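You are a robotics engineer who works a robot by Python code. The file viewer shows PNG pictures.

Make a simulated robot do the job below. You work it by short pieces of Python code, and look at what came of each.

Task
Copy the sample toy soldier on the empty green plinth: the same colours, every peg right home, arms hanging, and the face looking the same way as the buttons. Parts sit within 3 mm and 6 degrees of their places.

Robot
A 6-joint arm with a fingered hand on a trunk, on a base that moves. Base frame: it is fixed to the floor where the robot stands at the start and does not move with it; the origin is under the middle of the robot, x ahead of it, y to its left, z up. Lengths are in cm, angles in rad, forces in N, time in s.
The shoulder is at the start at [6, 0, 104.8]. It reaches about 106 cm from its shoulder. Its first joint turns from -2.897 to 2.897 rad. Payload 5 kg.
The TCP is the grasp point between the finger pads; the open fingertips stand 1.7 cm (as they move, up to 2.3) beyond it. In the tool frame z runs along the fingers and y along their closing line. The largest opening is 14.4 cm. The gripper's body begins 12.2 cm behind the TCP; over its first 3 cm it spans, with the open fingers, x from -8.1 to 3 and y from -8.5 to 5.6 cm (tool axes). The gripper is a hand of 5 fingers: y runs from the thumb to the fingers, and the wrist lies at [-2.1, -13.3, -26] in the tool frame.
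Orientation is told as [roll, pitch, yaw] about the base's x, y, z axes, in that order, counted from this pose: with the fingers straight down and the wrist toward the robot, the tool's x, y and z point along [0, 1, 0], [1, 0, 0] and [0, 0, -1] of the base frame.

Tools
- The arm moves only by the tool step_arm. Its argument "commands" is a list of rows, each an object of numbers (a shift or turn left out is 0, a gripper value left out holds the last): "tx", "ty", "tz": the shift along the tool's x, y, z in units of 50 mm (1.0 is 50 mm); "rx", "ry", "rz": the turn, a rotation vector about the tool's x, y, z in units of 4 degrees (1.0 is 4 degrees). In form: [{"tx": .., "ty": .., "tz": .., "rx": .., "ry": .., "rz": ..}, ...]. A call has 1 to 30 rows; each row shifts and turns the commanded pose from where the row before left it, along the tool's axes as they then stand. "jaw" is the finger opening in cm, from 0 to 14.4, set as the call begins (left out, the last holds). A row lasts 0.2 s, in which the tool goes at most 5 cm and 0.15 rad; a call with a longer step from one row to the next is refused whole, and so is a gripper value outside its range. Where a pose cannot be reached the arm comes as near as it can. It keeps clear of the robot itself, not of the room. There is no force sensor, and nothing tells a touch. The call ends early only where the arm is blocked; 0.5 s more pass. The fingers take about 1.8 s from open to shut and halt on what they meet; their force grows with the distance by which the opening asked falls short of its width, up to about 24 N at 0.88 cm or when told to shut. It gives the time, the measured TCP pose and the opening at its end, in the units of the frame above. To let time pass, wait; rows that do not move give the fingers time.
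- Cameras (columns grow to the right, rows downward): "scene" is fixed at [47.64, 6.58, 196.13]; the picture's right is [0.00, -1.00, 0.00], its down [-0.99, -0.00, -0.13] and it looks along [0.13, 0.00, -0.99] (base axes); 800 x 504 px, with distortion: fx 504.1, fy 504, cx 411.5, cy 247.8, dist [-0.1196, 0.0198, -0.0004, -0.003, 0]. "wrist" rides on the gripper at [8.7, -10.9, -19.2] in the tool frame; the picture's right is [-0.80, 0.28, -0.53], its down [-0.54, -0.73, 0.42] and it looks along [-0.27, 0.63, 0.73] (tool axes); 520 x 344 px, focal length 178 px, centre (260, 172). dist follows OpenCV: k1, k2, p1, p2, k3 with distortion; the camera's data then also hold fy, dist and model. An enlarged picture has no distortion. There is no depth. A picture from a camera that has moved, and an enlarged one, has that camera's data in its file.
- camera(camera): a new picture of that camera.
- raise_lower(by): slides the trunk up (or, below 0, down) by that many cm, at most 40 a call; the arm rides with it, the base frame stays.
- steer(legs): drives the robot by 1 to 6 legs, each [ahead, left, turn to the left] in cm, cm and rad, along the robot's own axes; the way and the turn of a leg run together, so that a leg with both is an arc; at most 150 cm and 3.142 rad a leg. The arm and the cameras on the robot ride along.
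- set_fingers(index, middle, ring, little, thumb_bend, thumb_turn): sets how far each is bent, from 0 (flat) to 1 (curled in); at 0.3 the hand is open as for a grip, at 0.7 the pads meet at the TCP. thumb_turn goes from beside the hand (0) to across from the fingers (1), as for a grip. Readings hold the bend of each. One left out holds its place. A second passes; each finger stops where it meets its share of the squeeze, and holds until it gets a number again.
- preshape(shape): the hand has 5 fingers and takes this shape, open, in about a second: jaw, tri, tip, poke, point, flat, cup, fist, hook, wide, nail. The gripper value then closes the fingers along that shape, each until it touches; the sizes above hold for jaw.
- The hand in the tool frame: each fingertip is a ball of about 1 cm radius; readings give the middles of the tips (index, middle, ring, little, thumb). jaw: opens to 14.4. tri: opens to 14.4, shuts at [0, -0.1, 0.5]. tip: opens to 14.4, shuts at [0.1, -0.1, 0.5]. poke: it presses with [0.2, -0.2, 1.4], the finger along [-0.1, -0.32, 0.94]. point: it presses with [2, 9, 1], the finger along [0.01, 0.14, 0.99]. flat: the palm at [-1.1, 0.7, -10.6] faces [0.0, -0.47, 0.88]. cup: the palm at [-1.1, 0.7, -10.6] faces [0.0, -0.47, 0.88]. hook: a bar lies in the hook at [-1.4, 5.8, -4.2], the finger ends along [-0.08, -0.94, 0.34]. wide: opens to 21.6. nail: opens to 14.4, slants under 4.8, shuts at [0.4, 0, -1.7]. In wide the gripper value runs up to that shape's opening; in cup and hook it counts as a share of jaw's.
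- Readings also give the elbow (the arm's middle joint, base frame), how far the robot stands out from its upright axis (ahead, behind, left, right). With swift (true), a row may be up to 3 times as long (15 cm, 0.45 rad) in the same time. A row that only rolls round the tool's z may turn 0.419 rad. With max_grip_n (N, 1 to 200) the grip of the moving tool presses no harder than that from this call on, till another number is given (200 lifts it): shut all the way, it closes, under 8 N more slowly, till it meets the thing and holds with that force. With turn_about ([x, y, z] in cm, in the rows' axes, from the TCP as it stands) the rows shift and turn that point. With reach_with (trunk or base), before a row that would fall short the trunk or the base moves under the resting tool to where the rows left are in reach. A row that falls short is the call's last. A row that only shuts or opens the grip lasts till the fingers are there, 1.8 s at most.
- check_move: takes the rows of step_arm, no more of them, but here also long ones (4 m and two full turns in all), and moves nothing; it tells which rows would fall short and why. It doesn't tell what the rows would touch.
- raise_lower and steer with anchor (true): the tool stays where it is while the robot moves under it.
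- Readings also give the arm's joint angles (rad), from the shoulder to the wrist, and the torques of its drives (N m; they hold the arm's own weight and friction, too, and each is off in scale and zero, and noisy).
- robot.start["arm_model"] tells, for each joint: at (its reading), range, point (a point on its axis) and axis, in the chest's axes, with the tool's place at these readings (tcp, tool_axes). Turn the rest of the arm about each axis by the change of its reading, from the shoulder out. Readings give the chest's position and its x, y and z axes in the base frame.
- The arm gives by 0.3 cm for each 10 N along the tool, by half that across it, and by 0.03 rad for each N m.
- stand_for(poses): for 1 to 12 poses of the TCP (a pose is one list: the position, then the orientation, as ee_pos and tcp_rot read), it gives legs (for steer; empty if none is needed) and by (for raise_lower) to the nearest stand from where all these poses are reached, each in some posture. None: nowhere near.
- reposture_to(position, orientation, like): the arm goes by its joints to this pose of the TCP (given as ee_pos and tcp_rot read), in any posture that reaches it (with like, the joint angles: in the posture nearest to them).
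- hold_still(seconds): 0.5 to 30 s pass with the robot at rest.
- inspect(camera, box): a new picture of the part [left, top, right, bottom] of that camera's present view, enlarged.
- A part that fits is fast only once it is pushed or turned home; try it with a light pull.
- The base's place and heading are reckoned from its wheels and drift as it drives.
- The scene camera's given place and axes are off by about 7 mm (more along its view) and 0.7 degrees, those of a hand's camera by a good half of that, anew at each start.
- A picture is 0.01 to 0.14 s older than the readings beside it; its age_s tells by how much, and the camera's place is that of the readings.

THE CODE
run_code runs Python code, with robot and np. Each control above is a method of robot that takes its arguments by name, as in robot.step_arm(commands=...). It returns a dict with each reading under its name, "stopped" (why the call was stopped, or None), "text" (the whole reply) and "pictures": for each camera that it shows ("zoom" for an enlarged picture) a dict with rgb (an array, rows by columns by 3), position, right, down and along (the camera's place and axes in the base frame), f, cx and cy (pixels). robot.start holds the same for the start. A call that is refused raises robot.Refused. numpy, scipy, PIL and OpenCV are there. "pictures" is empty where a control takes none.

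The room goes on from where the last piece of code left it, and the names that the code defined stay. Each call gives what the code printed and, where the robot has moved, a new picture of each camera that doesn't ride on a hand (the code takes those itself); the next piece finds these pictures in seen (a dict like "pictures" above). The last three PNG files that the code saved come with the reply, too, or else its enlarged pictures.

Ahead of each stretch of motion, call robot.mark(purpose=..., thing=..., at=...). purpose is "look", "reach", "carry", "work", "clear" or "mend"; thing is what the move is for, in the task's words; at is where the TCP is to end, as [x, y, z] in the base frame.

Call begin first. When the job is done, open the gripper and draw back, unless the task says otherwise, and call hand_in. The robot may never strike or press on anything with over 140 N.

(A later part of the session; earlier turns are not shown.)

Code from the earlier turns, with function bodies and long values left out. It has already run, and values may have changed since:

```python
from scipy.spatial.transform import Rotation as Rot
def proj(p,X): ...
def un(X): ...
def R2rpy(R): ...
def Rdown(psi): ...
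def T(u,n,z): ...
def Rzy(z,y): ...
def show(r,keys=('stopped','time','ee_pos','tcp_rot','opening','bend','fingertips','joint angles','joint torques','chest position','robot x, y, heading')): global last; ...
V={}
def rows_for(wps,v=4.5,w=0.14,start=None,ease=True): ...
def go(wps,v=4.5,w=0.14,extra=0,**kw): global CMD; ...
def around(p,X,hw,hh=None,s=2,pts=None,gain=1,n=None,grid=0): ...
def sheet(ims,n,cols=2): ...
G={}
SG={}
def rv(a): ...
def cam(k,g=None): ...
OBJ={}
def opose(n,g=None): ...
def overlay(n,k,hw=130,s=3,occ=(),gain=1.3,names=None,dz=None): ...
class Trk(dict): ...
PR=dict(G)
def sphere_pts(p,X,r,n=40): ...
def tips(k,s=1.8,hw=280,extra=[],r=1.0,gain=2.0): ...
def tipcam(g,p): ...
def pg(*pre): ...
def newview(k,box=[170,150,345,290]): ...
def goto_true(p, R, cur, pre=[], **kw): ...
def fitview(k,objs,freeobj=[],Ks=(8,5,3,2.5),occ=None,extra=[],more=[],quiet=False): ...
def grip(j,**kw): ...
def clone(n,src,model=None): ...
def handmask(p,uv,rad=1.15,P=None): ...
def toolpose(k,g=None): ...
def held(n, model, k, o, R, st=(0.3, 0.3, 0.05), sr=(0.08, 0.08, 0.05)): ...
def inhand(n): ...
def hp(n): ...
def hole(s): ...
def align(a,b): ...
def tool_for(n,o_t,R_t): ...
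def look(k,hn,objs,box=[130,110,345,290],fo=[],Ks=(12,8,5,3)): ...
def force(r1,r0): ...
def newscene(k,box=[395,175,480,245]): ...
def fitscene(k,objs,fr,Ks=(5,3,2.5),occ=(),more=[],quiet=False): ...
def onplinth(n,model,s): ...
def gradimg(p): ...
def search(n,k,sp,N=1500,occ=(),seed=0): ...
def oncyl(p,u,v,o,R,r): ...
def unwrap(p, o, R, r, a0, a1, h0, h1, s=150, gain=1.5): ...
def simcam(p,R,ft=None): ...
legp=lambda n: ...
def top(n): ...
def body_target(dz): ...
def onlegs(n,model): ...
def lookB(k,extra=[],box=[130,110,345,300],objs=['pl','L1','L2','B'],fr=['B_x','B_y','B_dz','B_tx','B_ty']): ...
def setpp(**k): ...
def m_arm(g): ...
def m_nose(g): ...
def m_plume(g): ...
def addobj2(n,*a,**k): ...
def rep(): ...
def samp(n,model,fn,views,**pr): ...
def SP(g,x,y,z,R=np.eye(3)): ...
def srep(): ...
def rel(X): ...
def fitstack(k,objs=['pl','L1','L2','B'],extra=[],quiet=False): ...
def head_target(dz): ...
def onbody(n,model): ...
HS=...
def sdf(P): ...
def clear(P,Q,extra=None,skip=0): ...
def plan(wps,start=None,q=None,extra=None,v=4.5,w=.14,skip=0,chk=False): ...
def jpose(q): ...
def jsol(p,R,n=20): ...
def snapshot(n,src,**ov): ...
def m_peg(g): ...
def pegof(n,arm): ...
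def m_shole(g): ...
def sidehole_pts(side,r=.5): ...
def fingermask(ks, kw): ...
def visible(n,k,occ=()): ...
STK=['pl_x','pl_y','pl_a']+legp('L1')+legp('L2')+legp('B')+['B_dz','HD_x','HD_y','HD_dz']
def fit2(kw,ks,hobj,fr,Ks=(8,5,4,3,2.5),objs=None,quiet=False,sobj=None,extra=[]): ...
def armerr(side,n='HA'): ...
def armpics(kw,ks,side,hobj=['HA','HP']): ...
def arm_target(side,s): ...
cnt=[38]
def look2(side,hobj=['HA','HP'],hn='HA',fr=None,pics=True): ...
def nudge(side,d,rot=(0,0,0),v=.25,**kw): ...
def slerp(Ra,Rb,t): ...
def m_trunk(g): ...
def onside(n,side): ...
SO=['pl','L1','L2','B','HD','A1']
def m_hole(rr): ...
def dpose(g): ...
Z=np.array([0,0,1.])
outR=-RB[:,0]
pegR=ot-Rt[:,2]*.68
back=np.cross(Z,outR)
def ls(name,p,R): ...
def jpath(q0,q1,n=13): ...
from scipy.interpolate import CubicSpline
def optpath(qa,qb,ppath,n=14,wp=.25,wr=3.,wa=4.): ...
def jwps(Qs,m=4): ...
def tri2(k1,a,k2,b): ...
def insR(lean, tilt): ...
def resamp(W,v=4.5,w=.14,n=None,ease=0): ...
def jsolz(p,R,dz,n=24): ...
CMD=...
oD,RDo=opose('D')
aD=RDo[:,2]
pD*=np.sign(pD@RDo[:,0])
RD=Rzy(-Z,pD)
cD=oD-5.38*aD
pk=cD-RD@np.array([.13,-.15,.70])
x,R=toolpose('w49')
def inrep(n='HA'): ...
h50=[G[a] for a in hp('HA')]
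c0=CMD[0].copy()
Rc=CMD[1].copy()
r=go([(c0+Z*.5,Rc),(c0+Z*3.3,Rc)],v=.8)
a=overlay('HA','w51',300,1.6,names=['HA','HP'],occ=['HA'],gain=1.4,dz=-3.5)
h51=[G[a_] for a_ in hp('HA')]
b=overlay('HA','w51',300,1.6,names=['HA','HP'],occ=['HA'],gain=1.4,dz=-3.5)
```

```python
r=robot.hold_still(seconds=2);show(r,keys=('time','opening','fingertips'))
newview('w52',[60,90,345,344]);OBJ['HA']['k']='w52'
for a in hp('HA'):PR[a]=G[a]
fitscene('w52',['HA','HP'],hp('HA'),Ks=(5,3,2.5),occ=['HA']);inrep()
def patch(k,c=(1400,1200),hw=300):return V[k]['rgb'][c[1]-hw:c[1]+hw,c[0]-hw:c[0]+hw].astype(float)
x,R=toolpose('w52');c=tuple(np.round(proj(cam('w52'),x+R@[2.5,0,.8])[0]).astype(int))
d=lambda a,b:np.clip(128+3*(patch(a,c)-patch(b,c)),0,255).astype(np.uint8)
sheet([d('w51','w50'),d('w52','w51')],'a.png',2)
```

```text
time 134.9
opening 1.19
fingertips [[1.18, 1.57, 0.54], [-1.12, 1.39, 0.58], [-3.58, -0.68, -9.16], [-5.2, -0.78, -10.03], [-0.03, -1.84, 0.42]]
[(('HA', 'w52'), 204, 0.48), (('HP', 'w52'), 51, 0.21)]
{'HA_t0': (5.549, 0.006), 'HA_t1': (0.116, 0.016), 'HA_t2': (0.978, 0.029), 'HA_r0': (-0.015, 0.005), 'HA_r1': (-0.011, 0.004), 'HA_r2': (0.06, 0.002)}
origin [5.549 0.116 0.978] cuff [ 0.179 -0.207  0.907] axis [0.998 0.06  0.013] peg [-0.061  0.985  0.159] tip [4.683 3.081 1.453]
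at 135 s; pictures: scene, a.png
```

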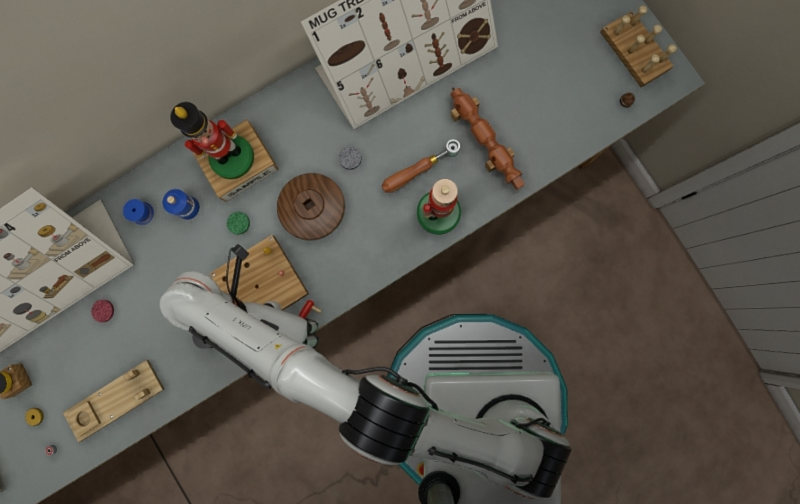

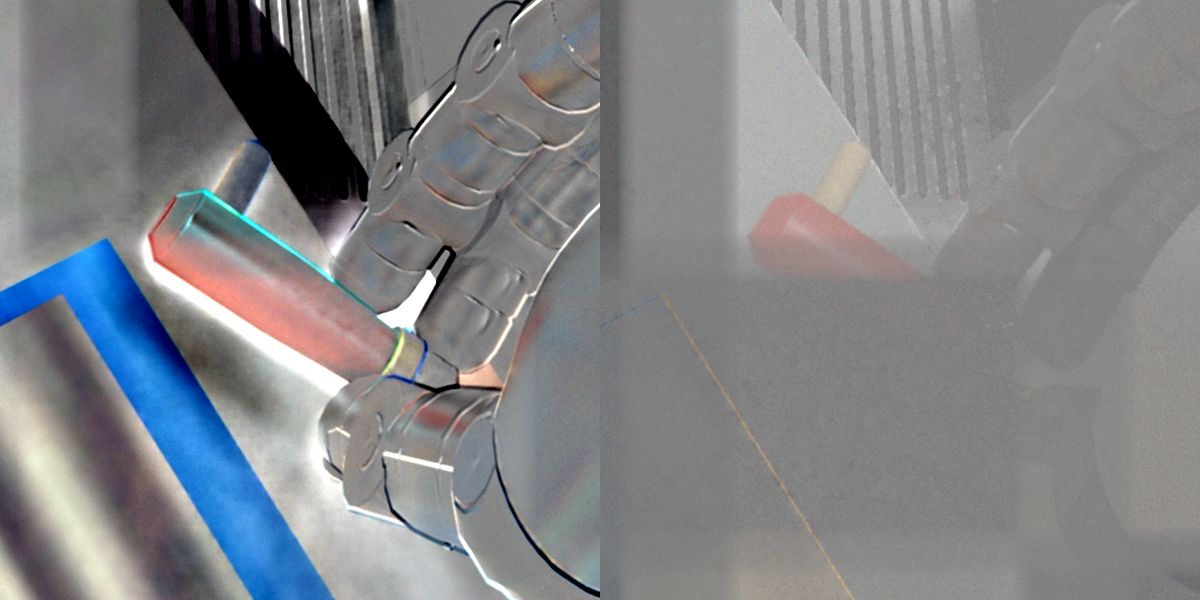

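```python
def arm_t2(s,th=75):
    o,Rt=arm_target(-1,s);pg=o-Rt[:,2]*G['g_h']
    Ra=Rt@rv([np.radians(th),0,0])
    if -Ra[:,2]@back<0:Ra=Rt@rv([-np.radians(th),0,0])
    return pg+Ra[:,2]*G['g_h'],Ra
def pegerr(n='HA',side=-1):
    ot,Rt=arm_target(side,0);o,R=opose(n);root=o-R[:,2]*G['g_h'];tip=root+R[:,0]*G['g_l'];h0=ot-Rt[:,2]*G['g_h'];hm=h0+Rt[:,0]*(3.85-2.885)
    d=Rt.T@R[:,0];print('root (in,lat,up)',Rt.T@(root-h0),'tip to mouth',Rt.T@(tip-hm),'peg dir deg (lat,up)',np.degrees(d[1:]),'swing',round(float(np.degrees(np.arctan2((Rt.T@R[:,2])[1],(Rt.T@R[:,2])[2]))),1))
def smooth(pts,Ra,Rb,v,w,rfrac=(0,1),acc=4,n=400):
    # eased rows along a spline through pts, the turn spread over rfrac of the way
    pts=np.array(pts);d=np.r_[0,np.cumsum(np.linalg.norm(np.diff(pts,axis=0),axis=1))];sp=CubicSpline(d/d[-1],pts,bc_type='natural')
    t=np.linspace(0,1,n);k=np.clip((t-rfrac[0])/(rfrac[1]-rfrac[0]),0,1);k=.5*k+.5*k*k*(3-2*k)
    ang=np.linalg.norm(Rot.from_matrix(Rb@Ra.T).as_rotvec());X=sp(t)
    L=np.r_[0,np.cumsum(np.maximum(np.linalg.norm(np.diff(X,axis=0),axis=1)/v,np.diff(k)*ang/w))]
    m=int(np.ceil(L[-1]+acc));st=np.minimum(1,np.minimum(np.arange(m)+1,m-np.arange(m))/(acc+1));s=np.cumsum(st)/st.sum()*L[-1]
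    ti=np.interp(s,L,t);return [(sp(a),slerp(Ra,Rb,float(np.interp(a,t,k)))) for a in ti]
G['HA_t2']=PR['HA_t2']=.92;G['HA_t1']=PR['HA_t1']=.09
iD,RiD=tool_for('HA',*arm_t2(3.1));print(iD,un(iD),RiD[:,2],R2rpy(RiD))
c0=CMD[0].copy();Rc=CMD[1].copy();ui,ni,zi=un(iD)
Wc=smooth([c0,T(-1,56,91),T(14,65,97),T(30,73,98),T(43,72.5,97.5),T(ui+3.5,ni+3,zi+.3),iD+outR*1.2,iD],Rc,RiD,3.0,.11,rfrac=(.05,.75))
exD=np.array([[5.6,.1,.9,1.0],[3,0,.9,.9],[4.7,2.7,1.35,.4],[4.8,1.6,1.2,.4]])
print(len(Wc));Q=plan(Wc,v=4.9,w=.149,extra=exD,chk=True)
for p,R in Wc[::2]:print(un(p))
```

```text
[77.409 -2.75  95.07 ] [43.882 63.829 95.07 ] [-0.31  -0.014 -0.951] [ 0.267 -0.17   2.169]
31
rows 31 max err 71.99 max dq 4.51 min|q5| 2.15 end [-0.826  1.6    0.035  2.862 -2.862  2.8  ]
{'table': (-1.9, 13, 29), 'board': (1.7, 0, 21), 'toy': (1.0, 30, 23), 'sample': (1.2, 28, 32), 'sign': (3.9, 21, 15), 'hat': (-3.9, 12, 32)}
Traceback (most recent call last):
  File "code107", line 22, in <module>
    print(len(Wc));Q=plan(Wc,v=4.9,w=.149,extra=exD,chk=True)
                     ~~~~^^^^^^^^^^^^^^^^^^^^^^^^^^^^^^^^^^^^
  File "code61", line 38, in plan
    print(robot.check_move(commands=rows)['text'])
          ~~~~~~~~~~~~~~~~^^^^^^^^^^^^^^^
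Refused: the rows must be a list of 1 to 30 entries
at 135 s; pictures: none, as the robot has not moved
```

```python
def smooth2(pts,Rs,v,w,acc=4,n=600):
    # eased rows along splines through positions pts and orientations Rs
    from scipy.spatial.transform import RotationSpline
    pts=np.array(pts);RR=Rot.from_matrix(np.array(Rs))
    d=np.r_[0,np.cumsum(np.hypot(np.linalg.norm(np.diff(pts,axis=0),axis=1)/v,(RR[1:]*RR[:-1].inv()).magnitude()/w))];d/=d[-1]
    sp=CubicSpline(d,pts,bc_type='natural');rs=RotationSpline(d,RR);t=np.linspace(0,1,n);X=sp(t);Rt=rs(t)
    L=np.r_[0,np.cumsum(np.maximum(np.linalg.norm(np.diff(X,axis=0),axis=1)/v,(Rt[1:]*Rt[:-1].inv()).magnitude()/w))]
    m=int(np.ceil(L[-1]+acc));st=np.minimum(1,np.minimum(np.arange(m)+1,m-np.arange(m))/(acc+1));s=np.cumsum(st)/st.sum()*L[-1]
    return [(sp(a),rs(a).as_matrix()) for a in np.interp(s,L,t)]
def chk(W):
    rows=rows_for(W if len(W)<=30 else resamp(W,n=30),15,.6)[0];print(robot.check_move(commands=rows)['text'])
pts=[c0,T(-.5,56,89.5),T(7,60,93),T(17,66,95.5),T(29,72,96.5),T(41,73,96.5),T(ui+3.5,ni+4,zi+.4),iD+outR*1.3+back*.5,iD]
Rs=[Rc,Rdown(222),Rdown(180),Rdown(140),Rdown(124),slerp(Rdown(124),RiD,.3),slerp(Rdown(124),RiD,.8),RiD,RiD]
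Wc=smooth2(pts,Rs,3.3,.125)
print(len(Wc));Q=plan(Wc,v=4.9,w=.149,extra=exD);chk(Wc)
for (p,R),q in list(zip(Wc,Q))[::2]:print(un(p),q[:6])
print(HS.shape)
```

```text
31
rows 31 max err 33.94 max dq 0.84 min|q5| 1.82 end [ 0.192  1.578  0.035 -0.007 -2.79   3.002]
{'table': (3.2, 0, 21), 'board': (1.7, 0, 21), 'toy': (1.0, 30, 23)}
would fall short: row 26, 27 (row 26: the arm is stretched; short by 3.0 cm and 0.035 rad; the last pose is in reach with the trunk moved by 5.0 cm; with reach_with the robot looks for a place from which the rows are in reach)
fingertips at the last pose, as now bent (base frame): [[75.4, -2.2, 95.1], [77.3, -0.9, 94.4], [83.4, -1.1, 102.8], [84.9, -0.3, 103.1], [78.3, -4.2, 94.4]]
[-3.27  54.239 85.27 ] [-1.123  0.788  1.27  -2.359 -2.146  0.797]
[-2.268 54.903 87.021] [-1.08   0.772  1.251 -2.282 -2.193  0.9  ]
[-0.342 56.092 89.669] [-1.001  0.744  1.23  -2.164 -2.245  1.07 ]
[ 2.038 57.388 91.412] [-0.911  0.716  1.233 -2.08  -2.233  1.212]
[ 4.586 58.71  92.36 ] [-0.821  0.687  1.256 -2.035 -2.171  1.314]
[ 7.21  60.117 93.058] [-0.732  0.658  1.287 -2.008 -2.085  1.4  ]
[ 9.954 61.712 93.877] [-0.646  0.629  1.314 -1.988 -1.993  1.484]
[13.339 63.771 94.797] [-0.556  0.608  1.325 -1.975 -1.902  1.569]
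[18.263 66.759 95.675] [-0.453  0.616  1.289 -1.968 -1.832  1.655]
[23.913 69.863 96.212] [-0.36   0.674  1.181 -1.954 -1.832  1.733]
[29.894 72.295 96.539] [-0.275  0.79   0.984 -1.898 -1.946  1.833]
[36.237 73.464 96.667] [-0.193  0.999  0.629 -1.72  -2.251  2.048]
[42.596 72.535 96.378] [-0.106  1.37   0.035 -1.116 -2.862  2.721]
[47.323 68.583 95.586] [-0.018  1.32   0.122 -0.814 -2.862  2.973]
[45.632 64.646 95.088] [ 0.212  1.533  0.035  0.017 -2.756  3.002]
[43.882 63.829 95.07 ] [ 0.192  1.578  0.035 -0.007 -2.79   3.002]
(21, 4)
at 135 s; pictures: scene
```

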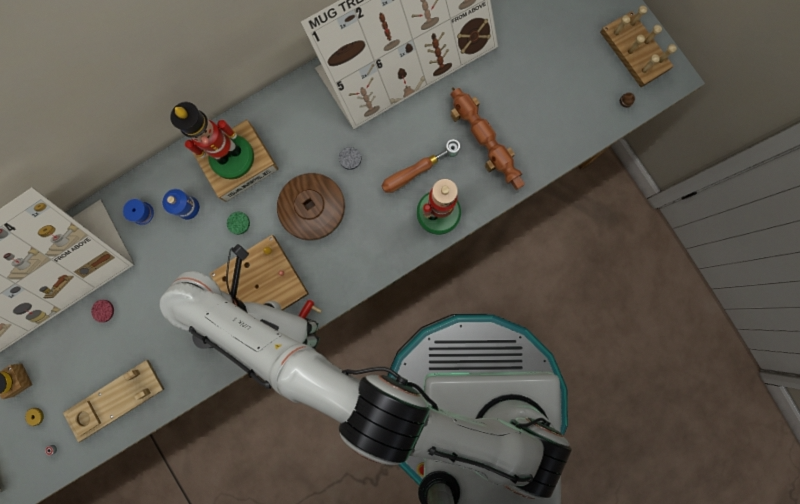

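```python
def planz(W,dz,start,**kw):
    z=last['chest position'];keep=list(z);last['chest position']=[z[0],z[1],z[2]+dz]
    try:return plan(W,start=start,v=4.9,w=.149,**kw)
    finally:last['chest position']=keep
def carryD(c0):
    pts=[c0,T(-.5,56,95),T(7,60,95.5),T(17,66,96),T(29,70.5,96.3),T(40,71,96.3),T(ui+2.5,ni+4,zi+.4),iD+outR*1.0+back*.6,iD]
    Rs=[Rc,Rdown(222),Rdown(180),Rdown(140),Rdown(122),Rdown(120),slerp(Rdown(124),RiD,.4),slerp(Rdown(124),RiD,.9),RiD]
    return smooth2(pts,Rs,3.3,.125)
for dz in(10,):
    Wc=carryD(c0+Z*dz);print(len(Wc));Q=planz(Wc,dz,[c0+Z*dz,Rc],extra=exD)
    for (p,R),q in list(zip(Wc,Q))[::2]+[(Wc[-1],Q[-1])]:print(un(p),q[:6])
# clearance of the held arm and the index finger from body and head
def toyclear(p,R,ex):
    P=p+ex[:,:3]@R.T-opose('B')[0];rr=np.hypot(P[:,0],P[:,1]);h=P[:,2]
    prof=np.array([(2.9,-3),(2.9,7.14),(1.8,7.97),(2.4,8.6),(2.4,12.3),(.8,12.31),(.8,13.5),(0,13.5)]);D=[]
    for a,b in zip(prof[:-1],prof[1:]):
        q=np.c_[rr,h];t=np.clip((q-a)@(b-a)/((b-a)@(b-a)),0,1);D.append(np.linalg.norm(q-a-t[:,None]*(b-a),axis=1))
    return np.min(D,0)-ex[:,3]
ang=np.linspace(0,2*np.pi,12,endpoint=False)
exI=np.array([[1.35,1.5,.54,.92],[1.37,1.9,-.4,.92],[1.5,2.9,-3.3,.95]]+[[2.42,2.4+np.cos(a),-1.6+np.sin(a),0] for a in ang]+[[2.68,3.4+1.1*np.cos(a),-5.1+1.1*np.sin(a),0] for a in ang])
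print([round(float(min(toyclear(p,R,exD).min(),toyclear(p,R,exI).min())),2) for p,R in Wc[-12:]])
for th in(75,80):
  for s in(3,2,1.5,1,.6,.3,0):print(th,s,toyclear(*tool_for('HA',*arm_t2(s,th)),exI).min().round(2),toyclear(*tool_for('HA',*arm_t2(s,th)),exI).argmin())
```

```text
30
rows 30 max err 0.00 max dq 0.22 min|q5| 1.62 end [-0.041  1.175  0.683 -1.586 -2.507  2.092]
{'toy': (1.0, 29, 23)}
[-3.267 54.241 94.918] [-1.123  0.792  1.271 -2.365 -2.137  0.791]
[-2.257 54.91  94.941] [-1.08   0.797  1.263 -2.318 -2.136  0.862]
[-0.352 56.085 95.007] [-1.001  0.797  1.262 -2.247 -2.113  0.975]
[ 1.998 57.343 95.14 ] [-0.912  0.784  1.28  -2.188 -2.061  1.079]
[ 4.542 58.643 95.319] [-0.822  0.763  1.312 -2.144 -1.986  1.166]
[ 7.185 60.11  95.513] [-0.733  0.74   1.347 -2.111 -1.898  1.242]
[ 9.949 61.852 95.697] [-0.647  0.718  1.378 -2.084 -1.8    1.313]
[13.326 63.962 95.87 ] [-0.557  0.704  1.397 -2.063 -1.702  1.383]
[18.238 66.621 96.034] [-0.453  0.712  1.38  -2.043 -1.629  1.46 ]
[24.186 69.117 96.175] [-0.35   0.751  1.31  -2.028 -1.615  1.529]
[30.414 70.792 96.341] [-0.258  0.803  1.215 -2.019 -1.645  1.571]
[36.835 71.317 96.415] [-0.17   0.873  1.09  -2.002 -1.736  1.595]
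[43.157 70.202 96.038] [-0.085  1.005  0.874 -1.926 -1.973  1.676]
[46.391 66.482 95.258] [-0.028  1.187  0.608 -1.679 -2.402  1.972]
[44.439 64.154 95.066] [-0.036  1.182  0.663 -1.592 -2.503  2.084]
[43.882 63.829 95.07 ] [-0.041  1.175  0.683 -1.586 -2.507  2.092]
[9.55, 7.46, 5.53, 3.96, 3.07, 3.19, 4.16, 4.6, 3.96, 2.62, 1.52, 0.96]
75 3 2.05 4
75 2 1.34 5
75 1.5 1.01 5
75 1 0.72 5
75 0.6 0.55 5
75 0.3 0.46 5
75 0 0.31 0
80 3 2.08 4
80 2 1.36 5
80 1.5 1.05 5
80 1 0.81 5
80 0.6 0.64 1
80 0.3 0.47 1
80 0 0.32 1
at 135 s; pictures: none, as the robot has not moved
```

```python
TH=80
iD,RiD=tool_for('HA',*arm_t2(3.2,TH));ui,ni,zi=un(iD)
z0=last['ee_pos'][2]
r=robot.raise_lower(by=10);show(r,keys=('stopped','time','ee_pos','opening','fingertips','chest position'))
CMD=[CMD[0]+Z*10,CMD[1]];c0=CMD[0].copy();Rc=CMD[1].copy()
if r['opening']>.9:
    Wc=carryD(c0);Q=plan(Wc,v=4.9,w=.149,extra=exD);print(len(Wc))
    txt=robot.check_move(commands=rows_for(Wc,4.9,.149)[0][:30])['text'];print(txt)
    if 'every row' in txt:
        r=go(Wc,v=4.9,w=.149);print(r['fingertips'])
        newview('w53',[60,90,360,344]);OBJ['HA']['k']='w53';newscene('sv53',[395,150,500,240]);cnt[0]=54
        sheet([overlay('B','w53',450,1.0,names=['HA','HP']+SO,occ=['HA']+SO,gain=1.3,dz=6),overlay('B','sv53',225,2,names=['HA','HP']+SO,occ=['HA']+SO,dz=6)],'a.png',2)
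```

```text
stopped None
time 136.7
ee_pos [43.84, 32.0, 94.78]
opening 1.19
fingertips [[1.18, 1.57, 0.54], [-1.12, 1.39, 0.58], [-3.58, -0.68, -9.16], [-5.2, -0.78, -10.03], [-0.03, -1.84, 0.42]]
chest position [14.09, -14.66, 114.54]
rows 30 max err 0.00 max dq 0.18 min|q5| 1.62 end [-0.026  1.076  0.831 -1.701 -2.338  1.874]
{'toy': (1.0, 29, 6)}
30
every row is in reach
fingertips at the last pose, as now bent (base frame): [[75.5, -2.2, 95.3], [77.5, -1.0, 94.9], [82.9, -1.6, 103.6], [84.4, -0.7, 104.1], [78.4, -4.3, 94.7]]
stopped None
time 143.7
ee_pos [77.34, -2.99, 95.56]
tcp_rot [0.18, -0.168, 2.186]
opening 1.11
joint angles [-0.024, 1.065, 0.0, 0.846, -1.707, -2.332, 1.862]
joint torques [-0.27, -38.04, 1.77, -13.6, 1.74, 0.14, 0.0]
cmd [77.478 -2.825 95.502] meas-cmd [-0.138 -0.165  0.058] [-0.001  0.001  0.002] chest z 114.58
[[1.16, 1.46, 0.64], [-1.27, 1.5, 0.58], [-3.61, -0.55, -9.3], [-5.2, -0.78, -10.03], [-0.03, -1.84, 0.42]]
at 144 s; pictures: scene, a.png
```

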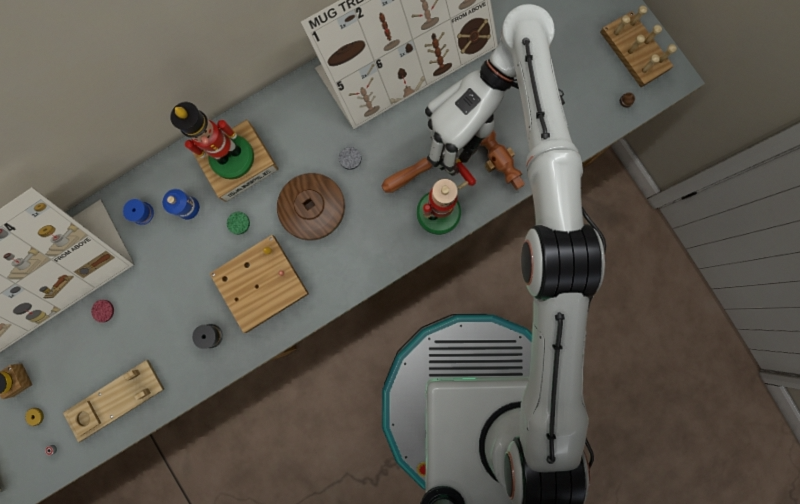

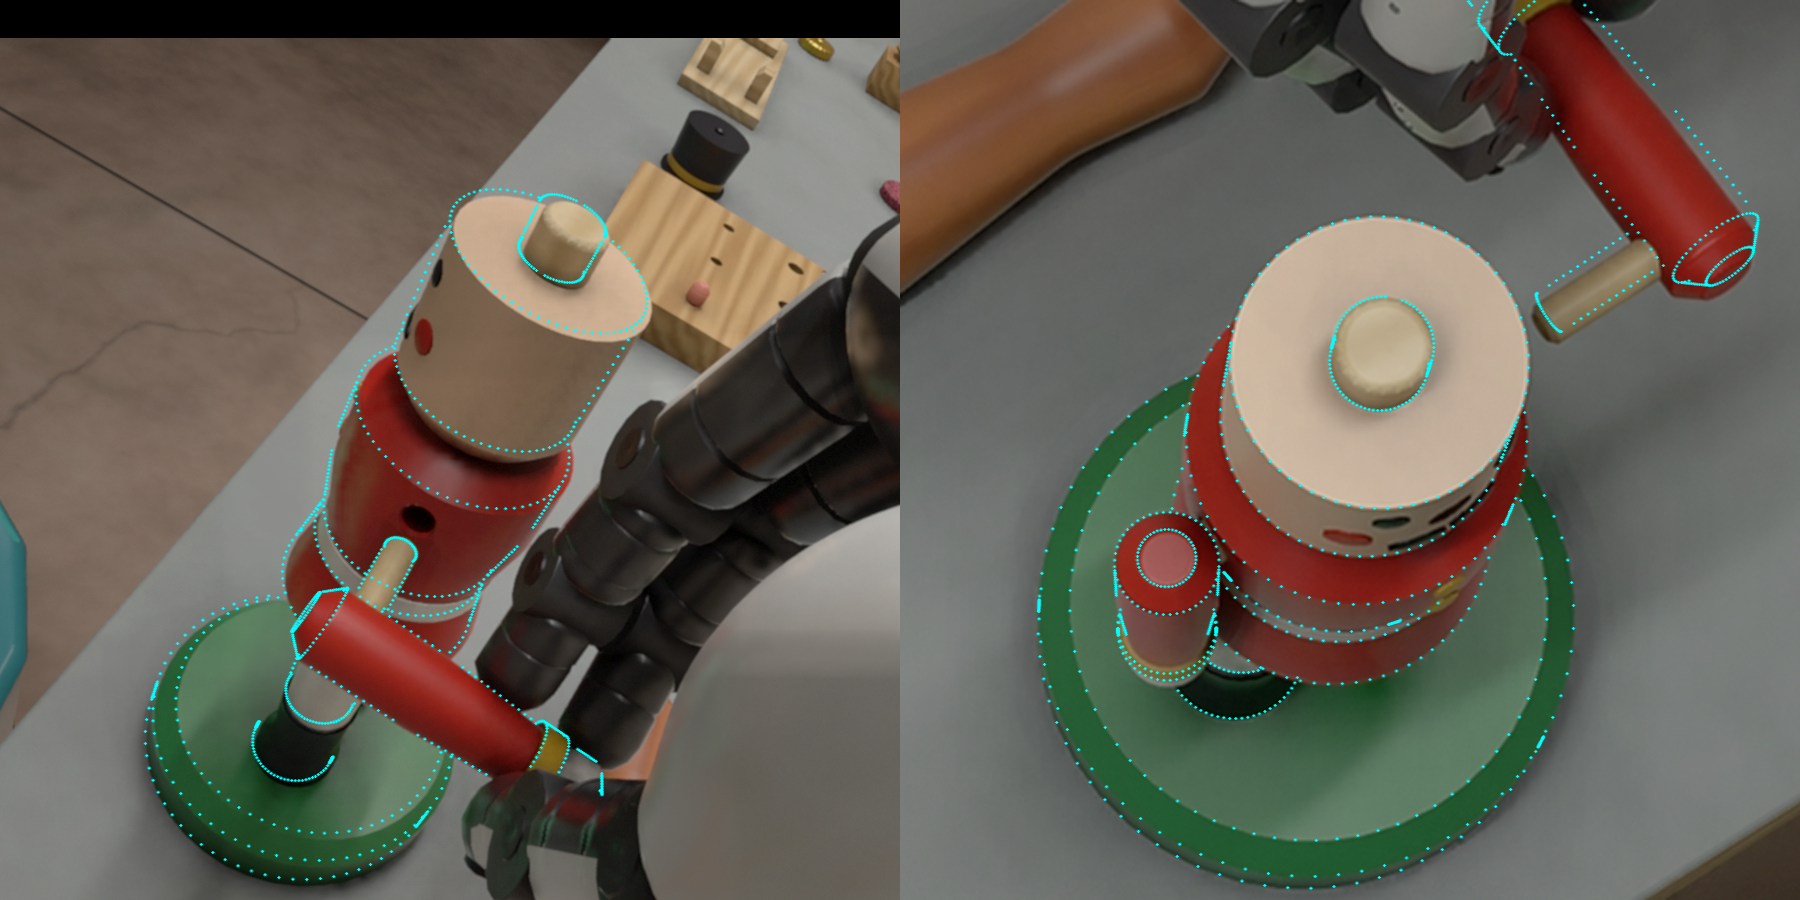

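```python
kw,ks='w53','sv53'
for a in hp('HA')+['pl_x','pl_y','pl_a']:PR[a]=G[a]
SG['HA_r0']=.05;SG['HA_r1']=.03;SG['HA_r2']=.03
fitview(kw,SO,Ks=(12,8,6,4),occ=SO+['HA','HP'],quiet=True)
fit2(kw,ks,['HA','HP'],hp('HA')+STK,Ks=(9,7,5,4,3),quiet=True);sd=fit2(kw,ks,['HA','HP'],hp('HA')+STK,Ks=(2.5,))
print(toolpose(kw)[0]);inrep();pegerr()
def holepics(kw,ks,hobj=['HA','HP']):
    al=SO+hobj;ims=[];c=arm_target(-1,0)[0]-Z*.68
    for k,hw,s in((kw,130,3.4),(ks,110,4)):
        pts=[]
        for n in al:
            p,uv,nr,ok=visible(n,k,al);pts.append((uv[ok],(0,255,255)))
        pts.append((proj(p,sidehole_pts(-1)),(255,255,0)));ims.append(around(p,c,hw,s=s,pts=pts,gain=1.5))
    sheet(ims,'a.png',2)
holepics(kw,ks)
p=cam('w46');sheet([around(p,arm_target(-1,0)[0]-Z*.68-outR,70,s=8,pts=[(proj(p,sidehole_pts(-1)),(255,255,0))],gain=1.8)],'b.png',1)
```

```text
[(('pl', 'w53'), 151, 0.2), (('L1', 'w53'), 2, 2.39), (('L2', 'w53'), 108, 0.09), (('B', 'w53'), 196, 0.37), (('HD', 'w53'), 223, 0.32), (('HA', 'w53'), 199, 0.38), (('HP', 'w53'), 52, 0.53), (('pl', 'sv53'), 168, 0.15), (('L1', 'sv53'), 35, 0.03), (('B', 'sv53'), 161, 0.22), (('HD', 'sv53'), 233, 0.12), (('A1', 'sv53'), 228, 0.51), (('HA', 'sv53'), 173, 0.21), (('HP', 'sv53'), 49, 0.53)]
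{'w53_t0': (-0.24, 0.007), 'w53_t1': (0.045, 0.009), 'w53_t2': (0.013, 0.023), 'w53_r0': (0.0, 0.001), 'w53_r1': (0.0, 0.001), 'w53_r2': (-0.001, 0.001), 'HA_t0': (5.543, 0.004), 'HA_t1': (0.094, 0.008), 'HA_t2': (0.969, 0.015), 'HA_r0': (-0.05, 0.004), 'HA_r1': (-0.012, 0.002), 'HA_r2': (0.061, 0.001), 'pl_x': (69.503, 0.004), 'pl_y': (0.298, 0.003), 'pl_a': (-1.023, 0.001), 'L1_x': (0.005, 0.011), 'L1_y': (-0.009, 0.01), 'L1_tx': (0.002, 0.01), 'L1_ty': (0.005, 0.004), 'L2_x': (0.014, 0.012), 'L2_y': (-0.018, 0.008), 'L2_tx': (0.002, 0.004), 'L2_ty': (0.003, 0.003), 'B_x': (0.01, 0.006), 'B_y': (-0.036, 0.005), 'B_tx': (0.0, 0.001), 'B_ty': (-0.0, 0.001), 'B_dz': (0.1, 0.017), 'HD_x': (0.011, 0.006), 'HD_y': (-0.033, 0.006), 'HD_dz': (0.056, 0.008)}
[77.403 -2.75  95.539]
origin [5.543 0.094 0.969] cuff [ 0.174 -0.235  0.898] axis [0.998 0.061 0.013] peg [-0.062  0.99   0.124] tip [4.675 3.073 1.337]
root (in,lat,up) [-3.108  0.025 -0.041] tip to mouth [-1.029  0.008  0.061] peg dir deg (lat,up) [-0.307  1.917] swing 80.1
at 144 s; pictures: a.png, b.png
```

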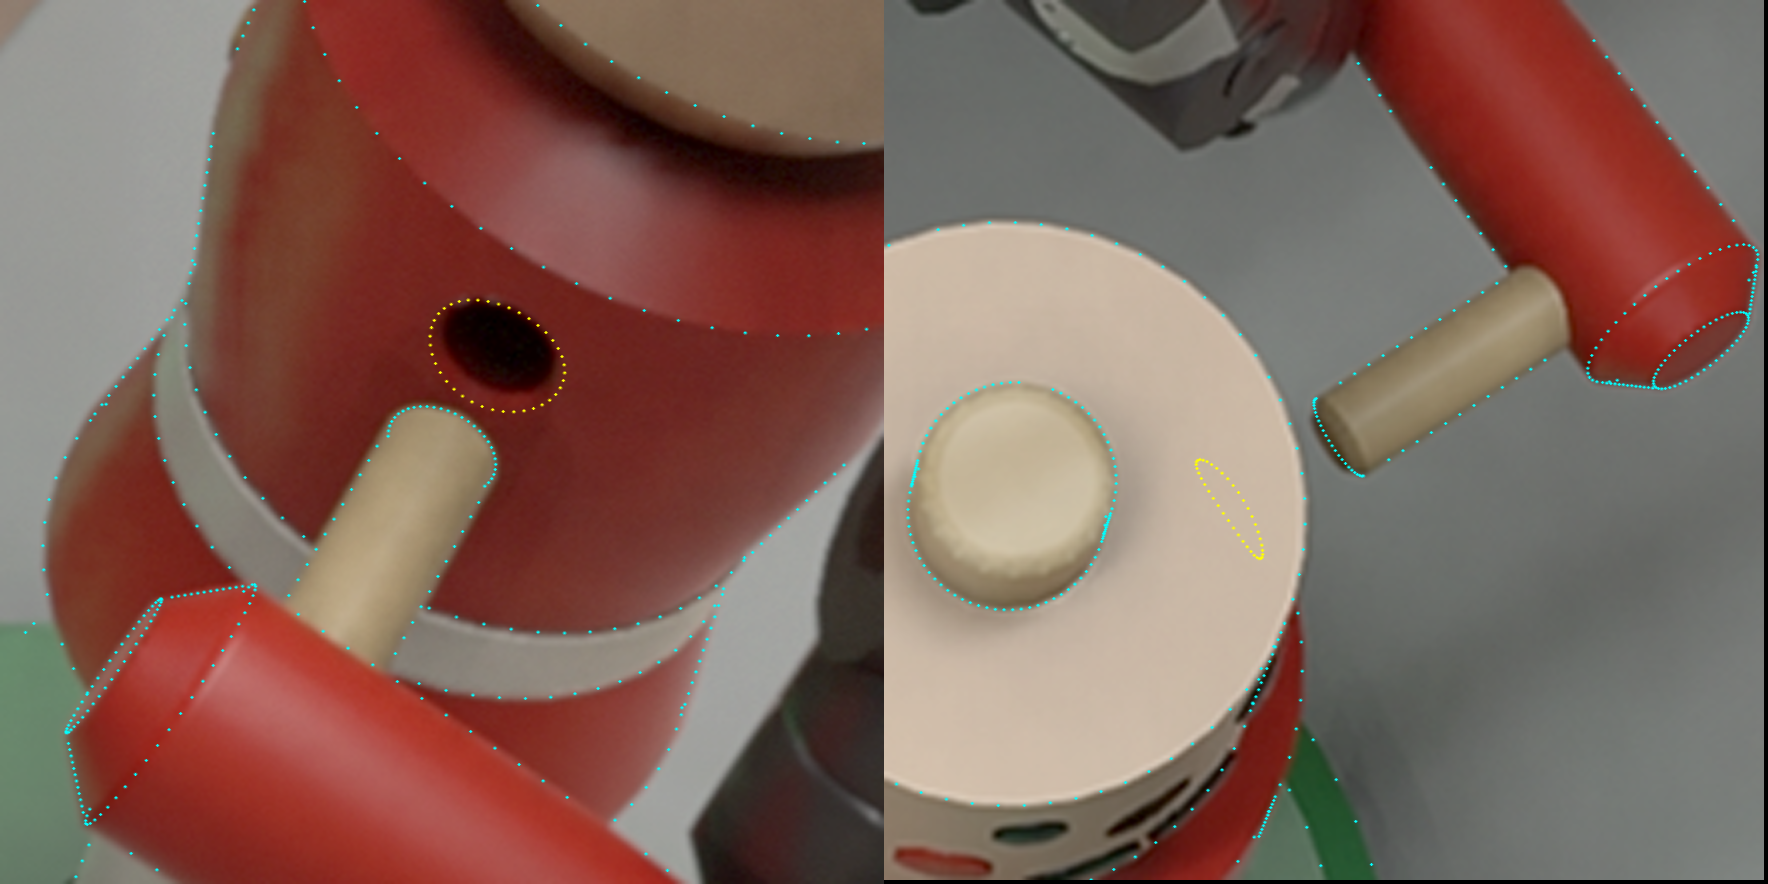

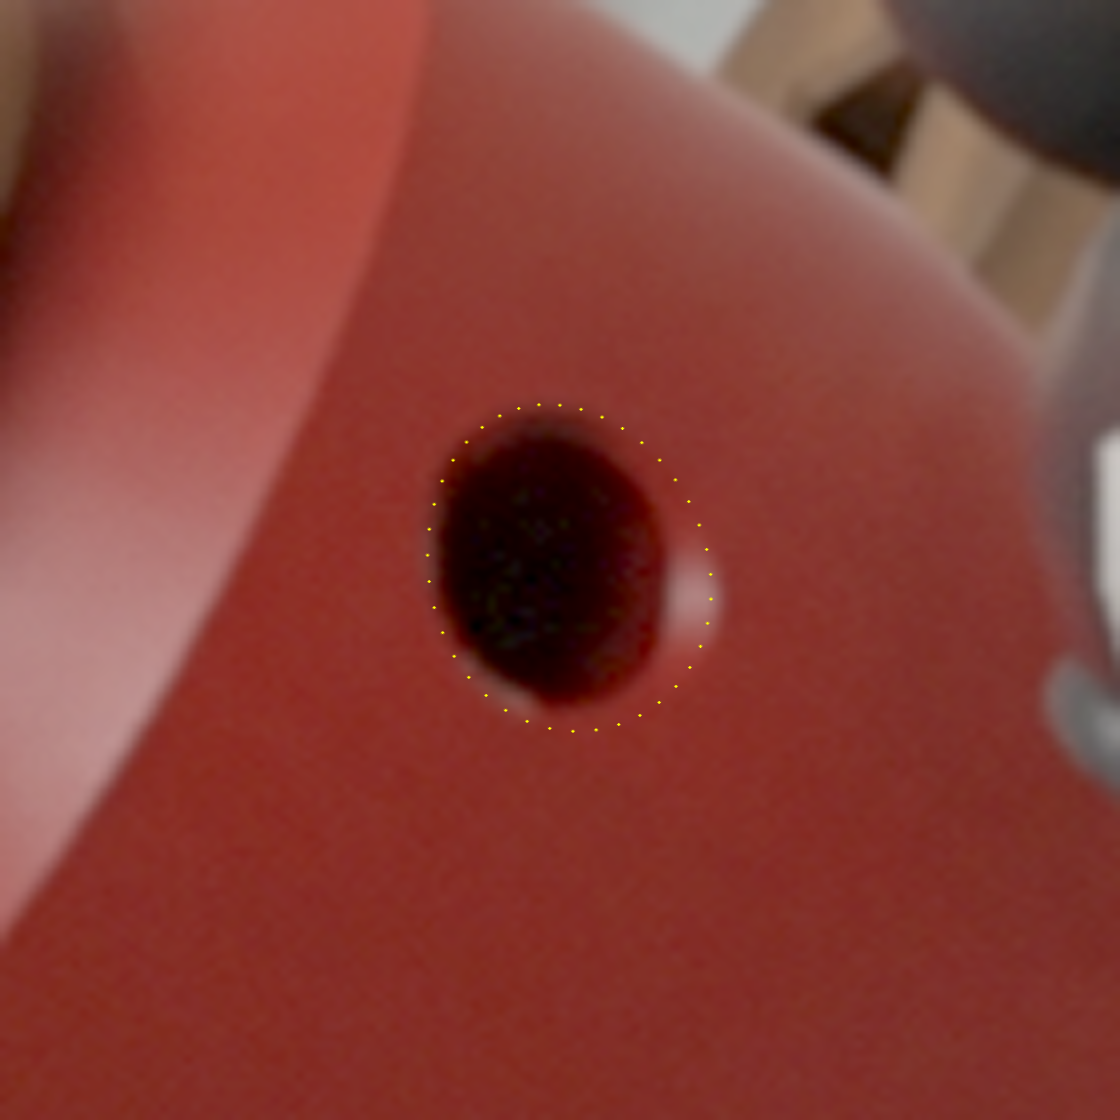

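```python
def nudge2(d,rot=(0,0,0),v=.25,n='HA',side=-1,**kw):
    Rt=arm_target(side,0)[1];D=Rt@rv(np.radians(rot))@Rt.T
    o,R=opose(n);piv=o-R[:,2]*G['g_h']+R[:,0]*G['g_l'];x=toolpose(OBJ[n]['k'])[0]
    return go([(CMD[0]+Rt@np.array(d,float)+(D@(x-piv)-(x-piv)),D@CMD[1])],v=v,w=.02,**kw)
def look3(hobj=['HA','HP'],hn='HA',wb=[130,90,360,300],sb=[400,150,490,240]):
    i=cnt[0];cnt[0]+=1;kw,ks=f'w{i}',f'sv{i}';kp=OBJ[hn]['k']
    newview(kw,wb);OBJ[hn]['k']=kw;newscene(ks,sb)
    for j in range(3):G[f'{kw}_t{j}']=G[f'{kp}_t{j}']
    for a in hp(hn)+['pl_x','pl_y','pl_a']:PR[a]=G[a]
    fitview(kw,SO,Ks=(12,8,6,4),occ=SO+hobj,quiet=True)
    fit2(kw,ks,hobj,hp(hn)+STK,Ks=(8,5,4,3),quiet=True);fit2(kw,ks,hobj,hp(hn)+STK,Ks=(2.5,),quiet=True)
    print(kw,'tool',toolpose(kw)[0]);print({a:round(float(G[a]),3) for a in STK if not a.startswith('L')})
    return kw,ks
robot.mark(purpose='work',thing="the soldier's second arm, peg into the right shoulder hole",at=[float(v) for v in tool_for('HA',*arm_t2(0.1,TH))[0]])
nudge2([.88,-.005,-.05],(0,1.2,.2),v=.3)
kw,ks=look3();inrep();pegerr();holepics(kw,ks)
```

```text
stopped None
time 144.8
ee_pos [76.95, -2.02, 95.53]
tcp_rot [0.186, -0.149, 2.184]
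opening 1.11
joint angles [-0.042, 1.031, 0.0, 0.899, -1.758, -2.274, 1.831]
joint torques [-0.33, -38.0, 1.28, -14.17, 1.96, -0.13, 0.02]
cmd [76.997 -2.067 95.514] meas-cmd [-0.047  0.047  0.016] [-0.002  0.006 -0.002] chest z 114.58
w54 tool [76.827 -1.839 95.551]
{'pl_x': 69.511, 'pl_y': 0.307, 'pl_a': -1.023, 'B_x': 0.01, 'B_y': -0.037, 'B_tx': 0.0, 'B_ty': -0.0, 'B_dz': 0.091, 'HD_x': 0.011, 'HD_y': -0.033, 'HD_dz': 0.049}
origin [5.548 0.07  0.968] cuff [ 0.177 -0.24   0.895] axis [0.998 0.058 0.014] peg [-0.059  0.991  0.118] tip [4.69  3.054 1.319]
root (in,lat,up) [-2.038  0.02   0.009] tip to mouth [ 0.042 -0.001  0.069] peg dir deg (lat,up) [-0.385  1.123] swing 79.8
at 145 s; pictures: scene, a.png
```

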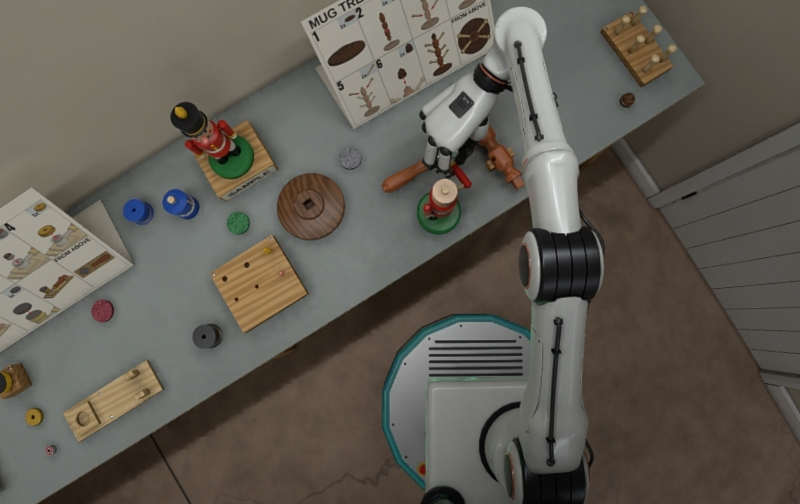

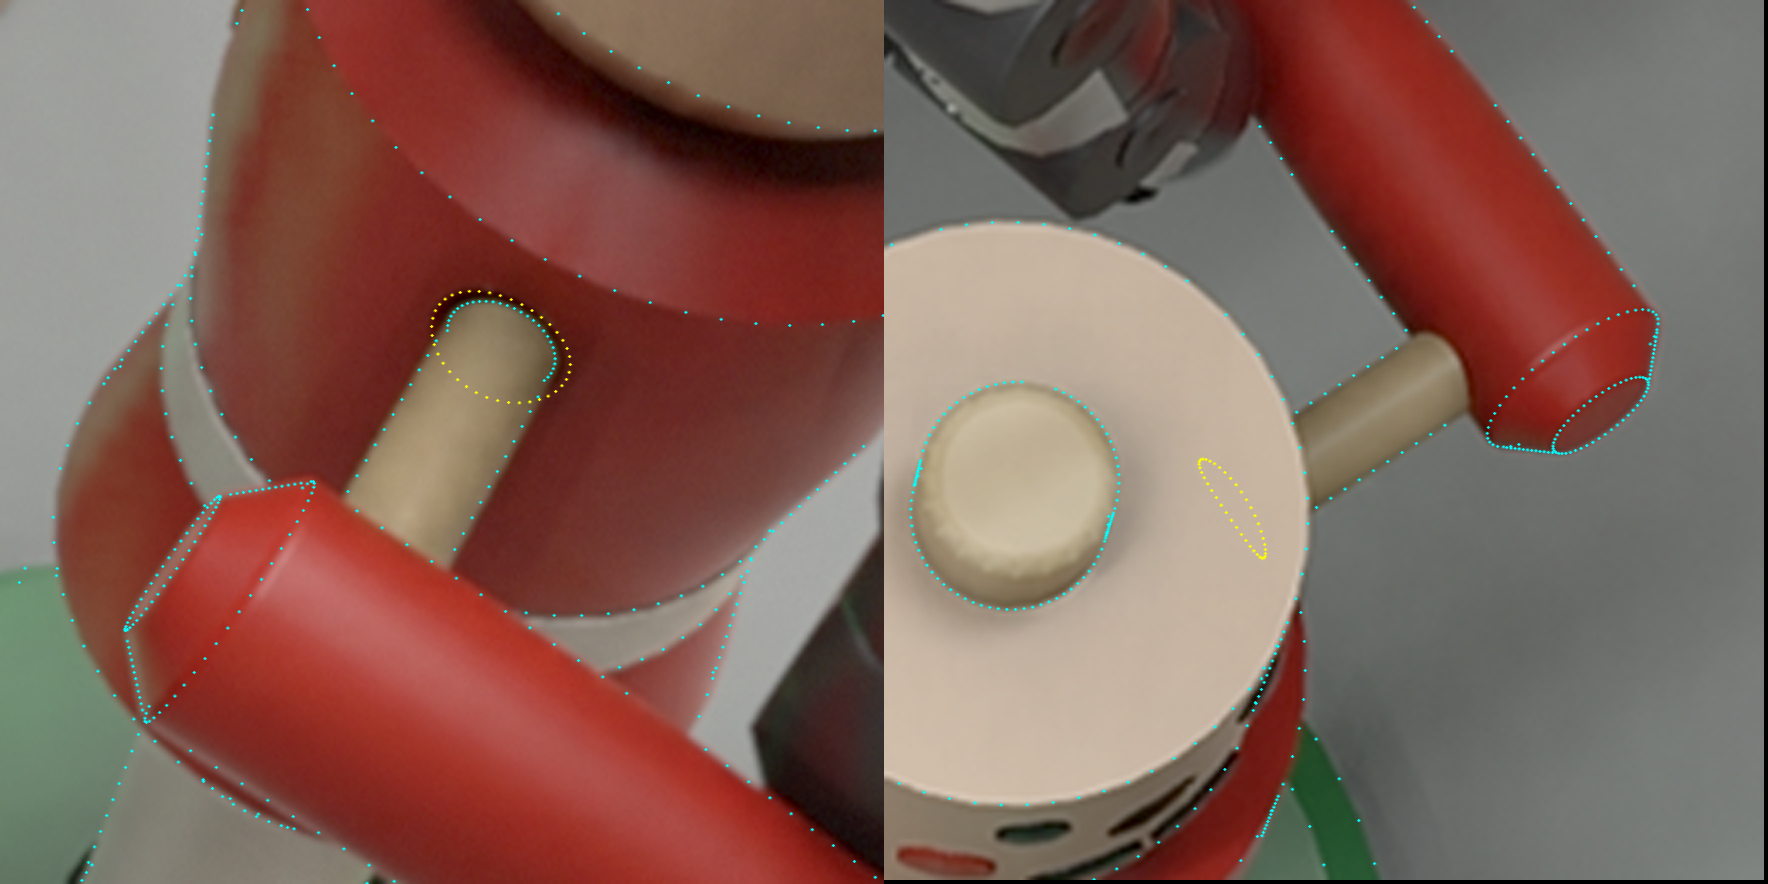

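```python
Rt=arm_target(-1,0)[1];c0=CMD[0].copy();Rc=CMD[1].copy()
r=go([(c0+Rt@[0.0,0,-.08],Rc),(c0+Rt@[.5,0,-.08],Rc)],v=.17)
kw,ks=look3();inrep();pegerr();holepics(kw,ks)
```

```text
stopped None
time 146.1
ee_pos [76.59, -1.61, 95.29]
tcp_rot [0.186, -0.149, 2.184]
opening 1.07
joint angles [-0.049, 1.019, 0.0, 0.925, -1.772, -2.248, 1.812]
joint torques [-0.48, -38.03, 1.67, -13.41, 1.72, -0.07, -0.03]
cmd [76.722 -1.65  95.434] meas-cmd [-0.132  0.04  -0.144] [-0.002  0.006 -0.002] chest z 114.58
w55 tool [76.508 -1.375 95.385]
{'pl_x': 69.512, 'pl_y': 0.307, 'pl_a': -1.024, 'B_x': -0.021, 'B_y': -0.049, 'B_tx': 0.003, 'B_ty': -0.004, 'B_dz': 0.101, 'HD_x': 0.009, 'HD_y': -0.032, 'HD_dz': 0.049}
origin [ 5.535 -0.196  0.802] cuff [ 0.156 -0.251  0.889] axis [ 1.     0.01  -0.016] peg [-0.008  0.992  0.125] tip [4.831 2.823 1.194]
root (in,lat,up) [-1.753 -0.086 -0.067] tip to mouth [0.324 0.064 0.005] peg dir deg (lat,up) [2.817 1.356] swing 78.2
at 146 s; pictures: scene, a.png
```

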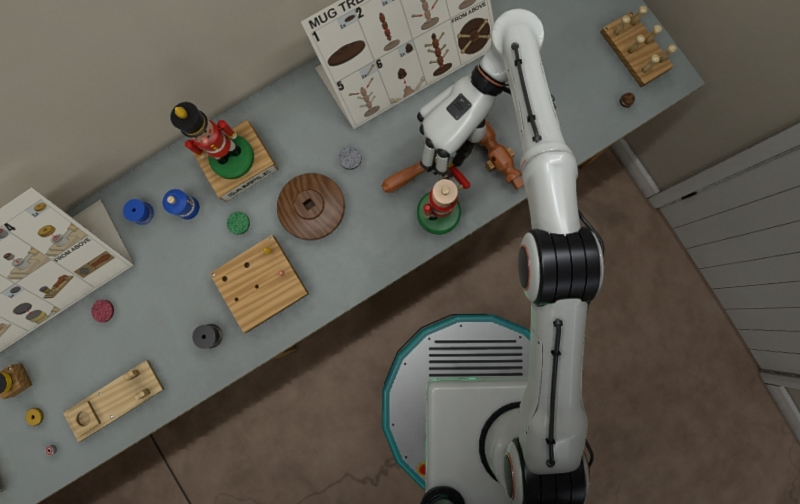

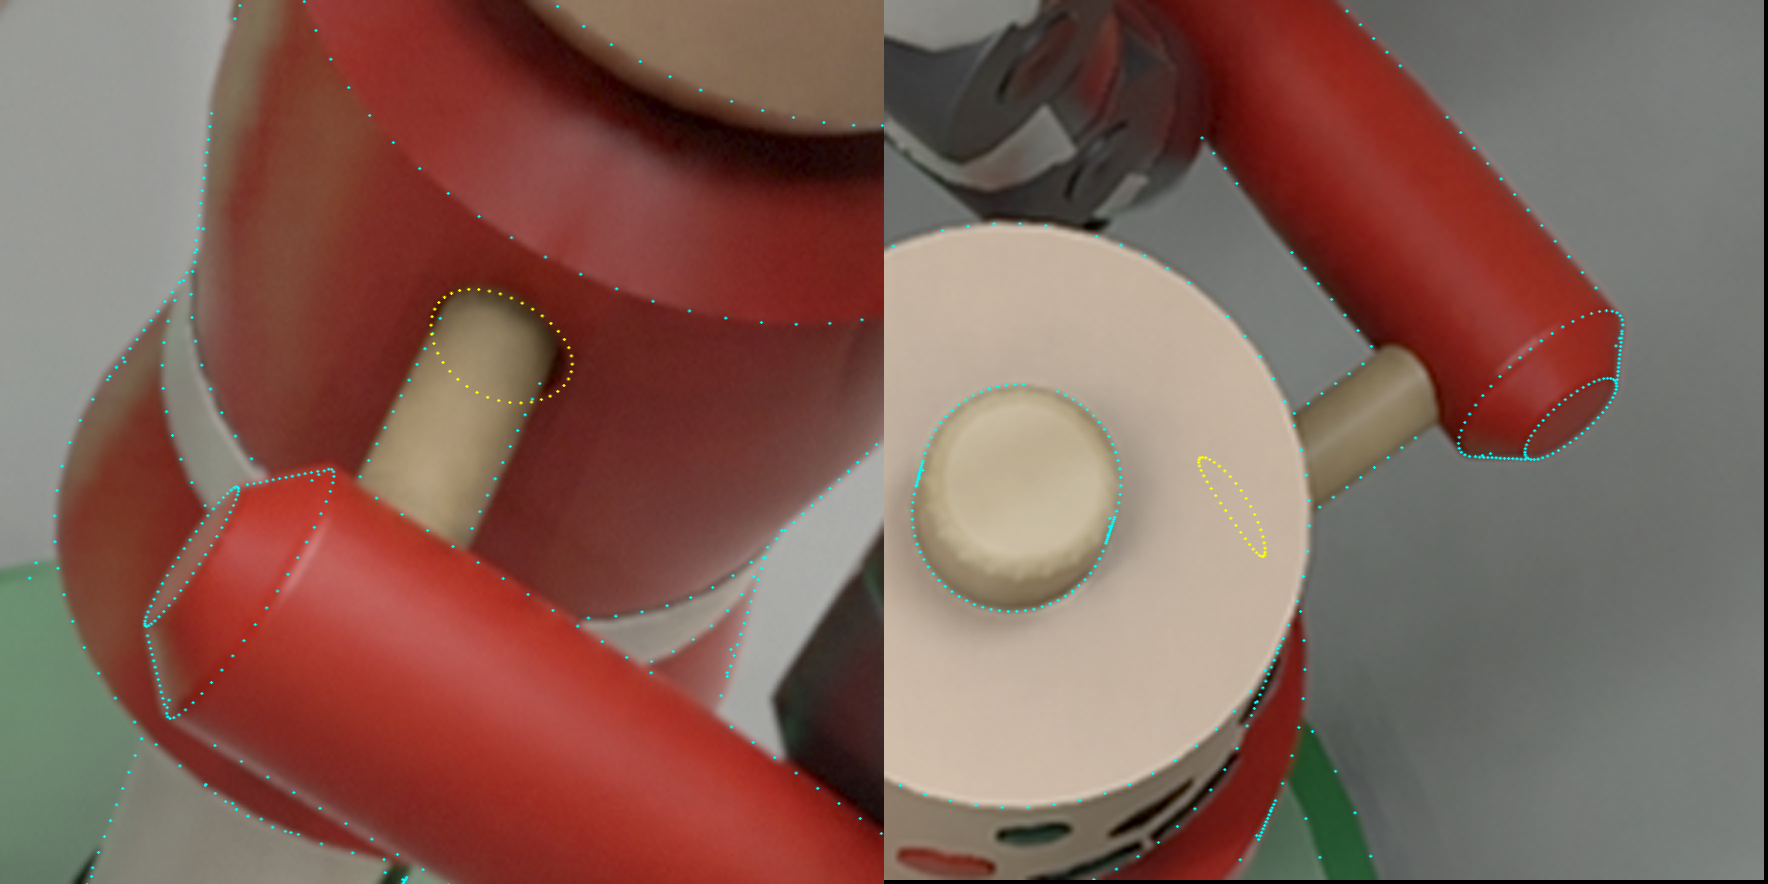

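```python
nudge2([0.02,-.08,.06],(0,.6,-2.5),v=.15)
kw,ks=look3();inrep();pegerr();holepics(kw,ks);print(last['fingertips'])
```

```text
stopped None
time 147.3
ee_pos [76.76, -1.87, 95.45]
tcp_rot [0.181, -0.142, 2.139]
opening 1.17
joint angles [-0.037, 0.998, 0.0, 0.958, -1.792, -2.194, 1.798]
joint torques [-0.24, -37.88, 1.06, -13.62, 1.88, 0.02, -0.11]
cmd [76.798 -1.839 95.523] meas-cmd [-0.038 -0.031 -0.073] [ 0.004  0.004 -0.004] chest z 114.58
w56 tool [76.671 -1.605 95.466]
{'pl_x': 69.51, 'pl_y': 0.307, 'pl_a': -1.026, 'B_x': 0.008, 'B_y': -0.038, 'B_tx': 0.0, 'B_ty': -0.0, 'B_dz': 0.098, 'HD_x': 0.014, 'HD_y': -0.034, 'HD_dz': 0.047}
origin [ 5.551 -0.164  0.806] cuff [ 0.172 -0.258  0.88 ] axis [ 1.     0.017 -0.014] peg [-0.015  0.99   0.143] tip [4.824 2.842 1.251]
root (in,lat,up) [-1.783 -0.021  0.011] tip to mouth [ 0.298 -0.012  0.002] peg dir deg (lat,up) [ 0.183 -0.17 ] swing 78.7
[[1.16, 1.57, 0.52], [-1.15, 1.44, 0.6], [-3.61, -0.55, -9.3], [-5.2, -0.78, -10.03], [0.12, -1.9, 0.43]]
at 147 s; pictures: scene, a.png
```

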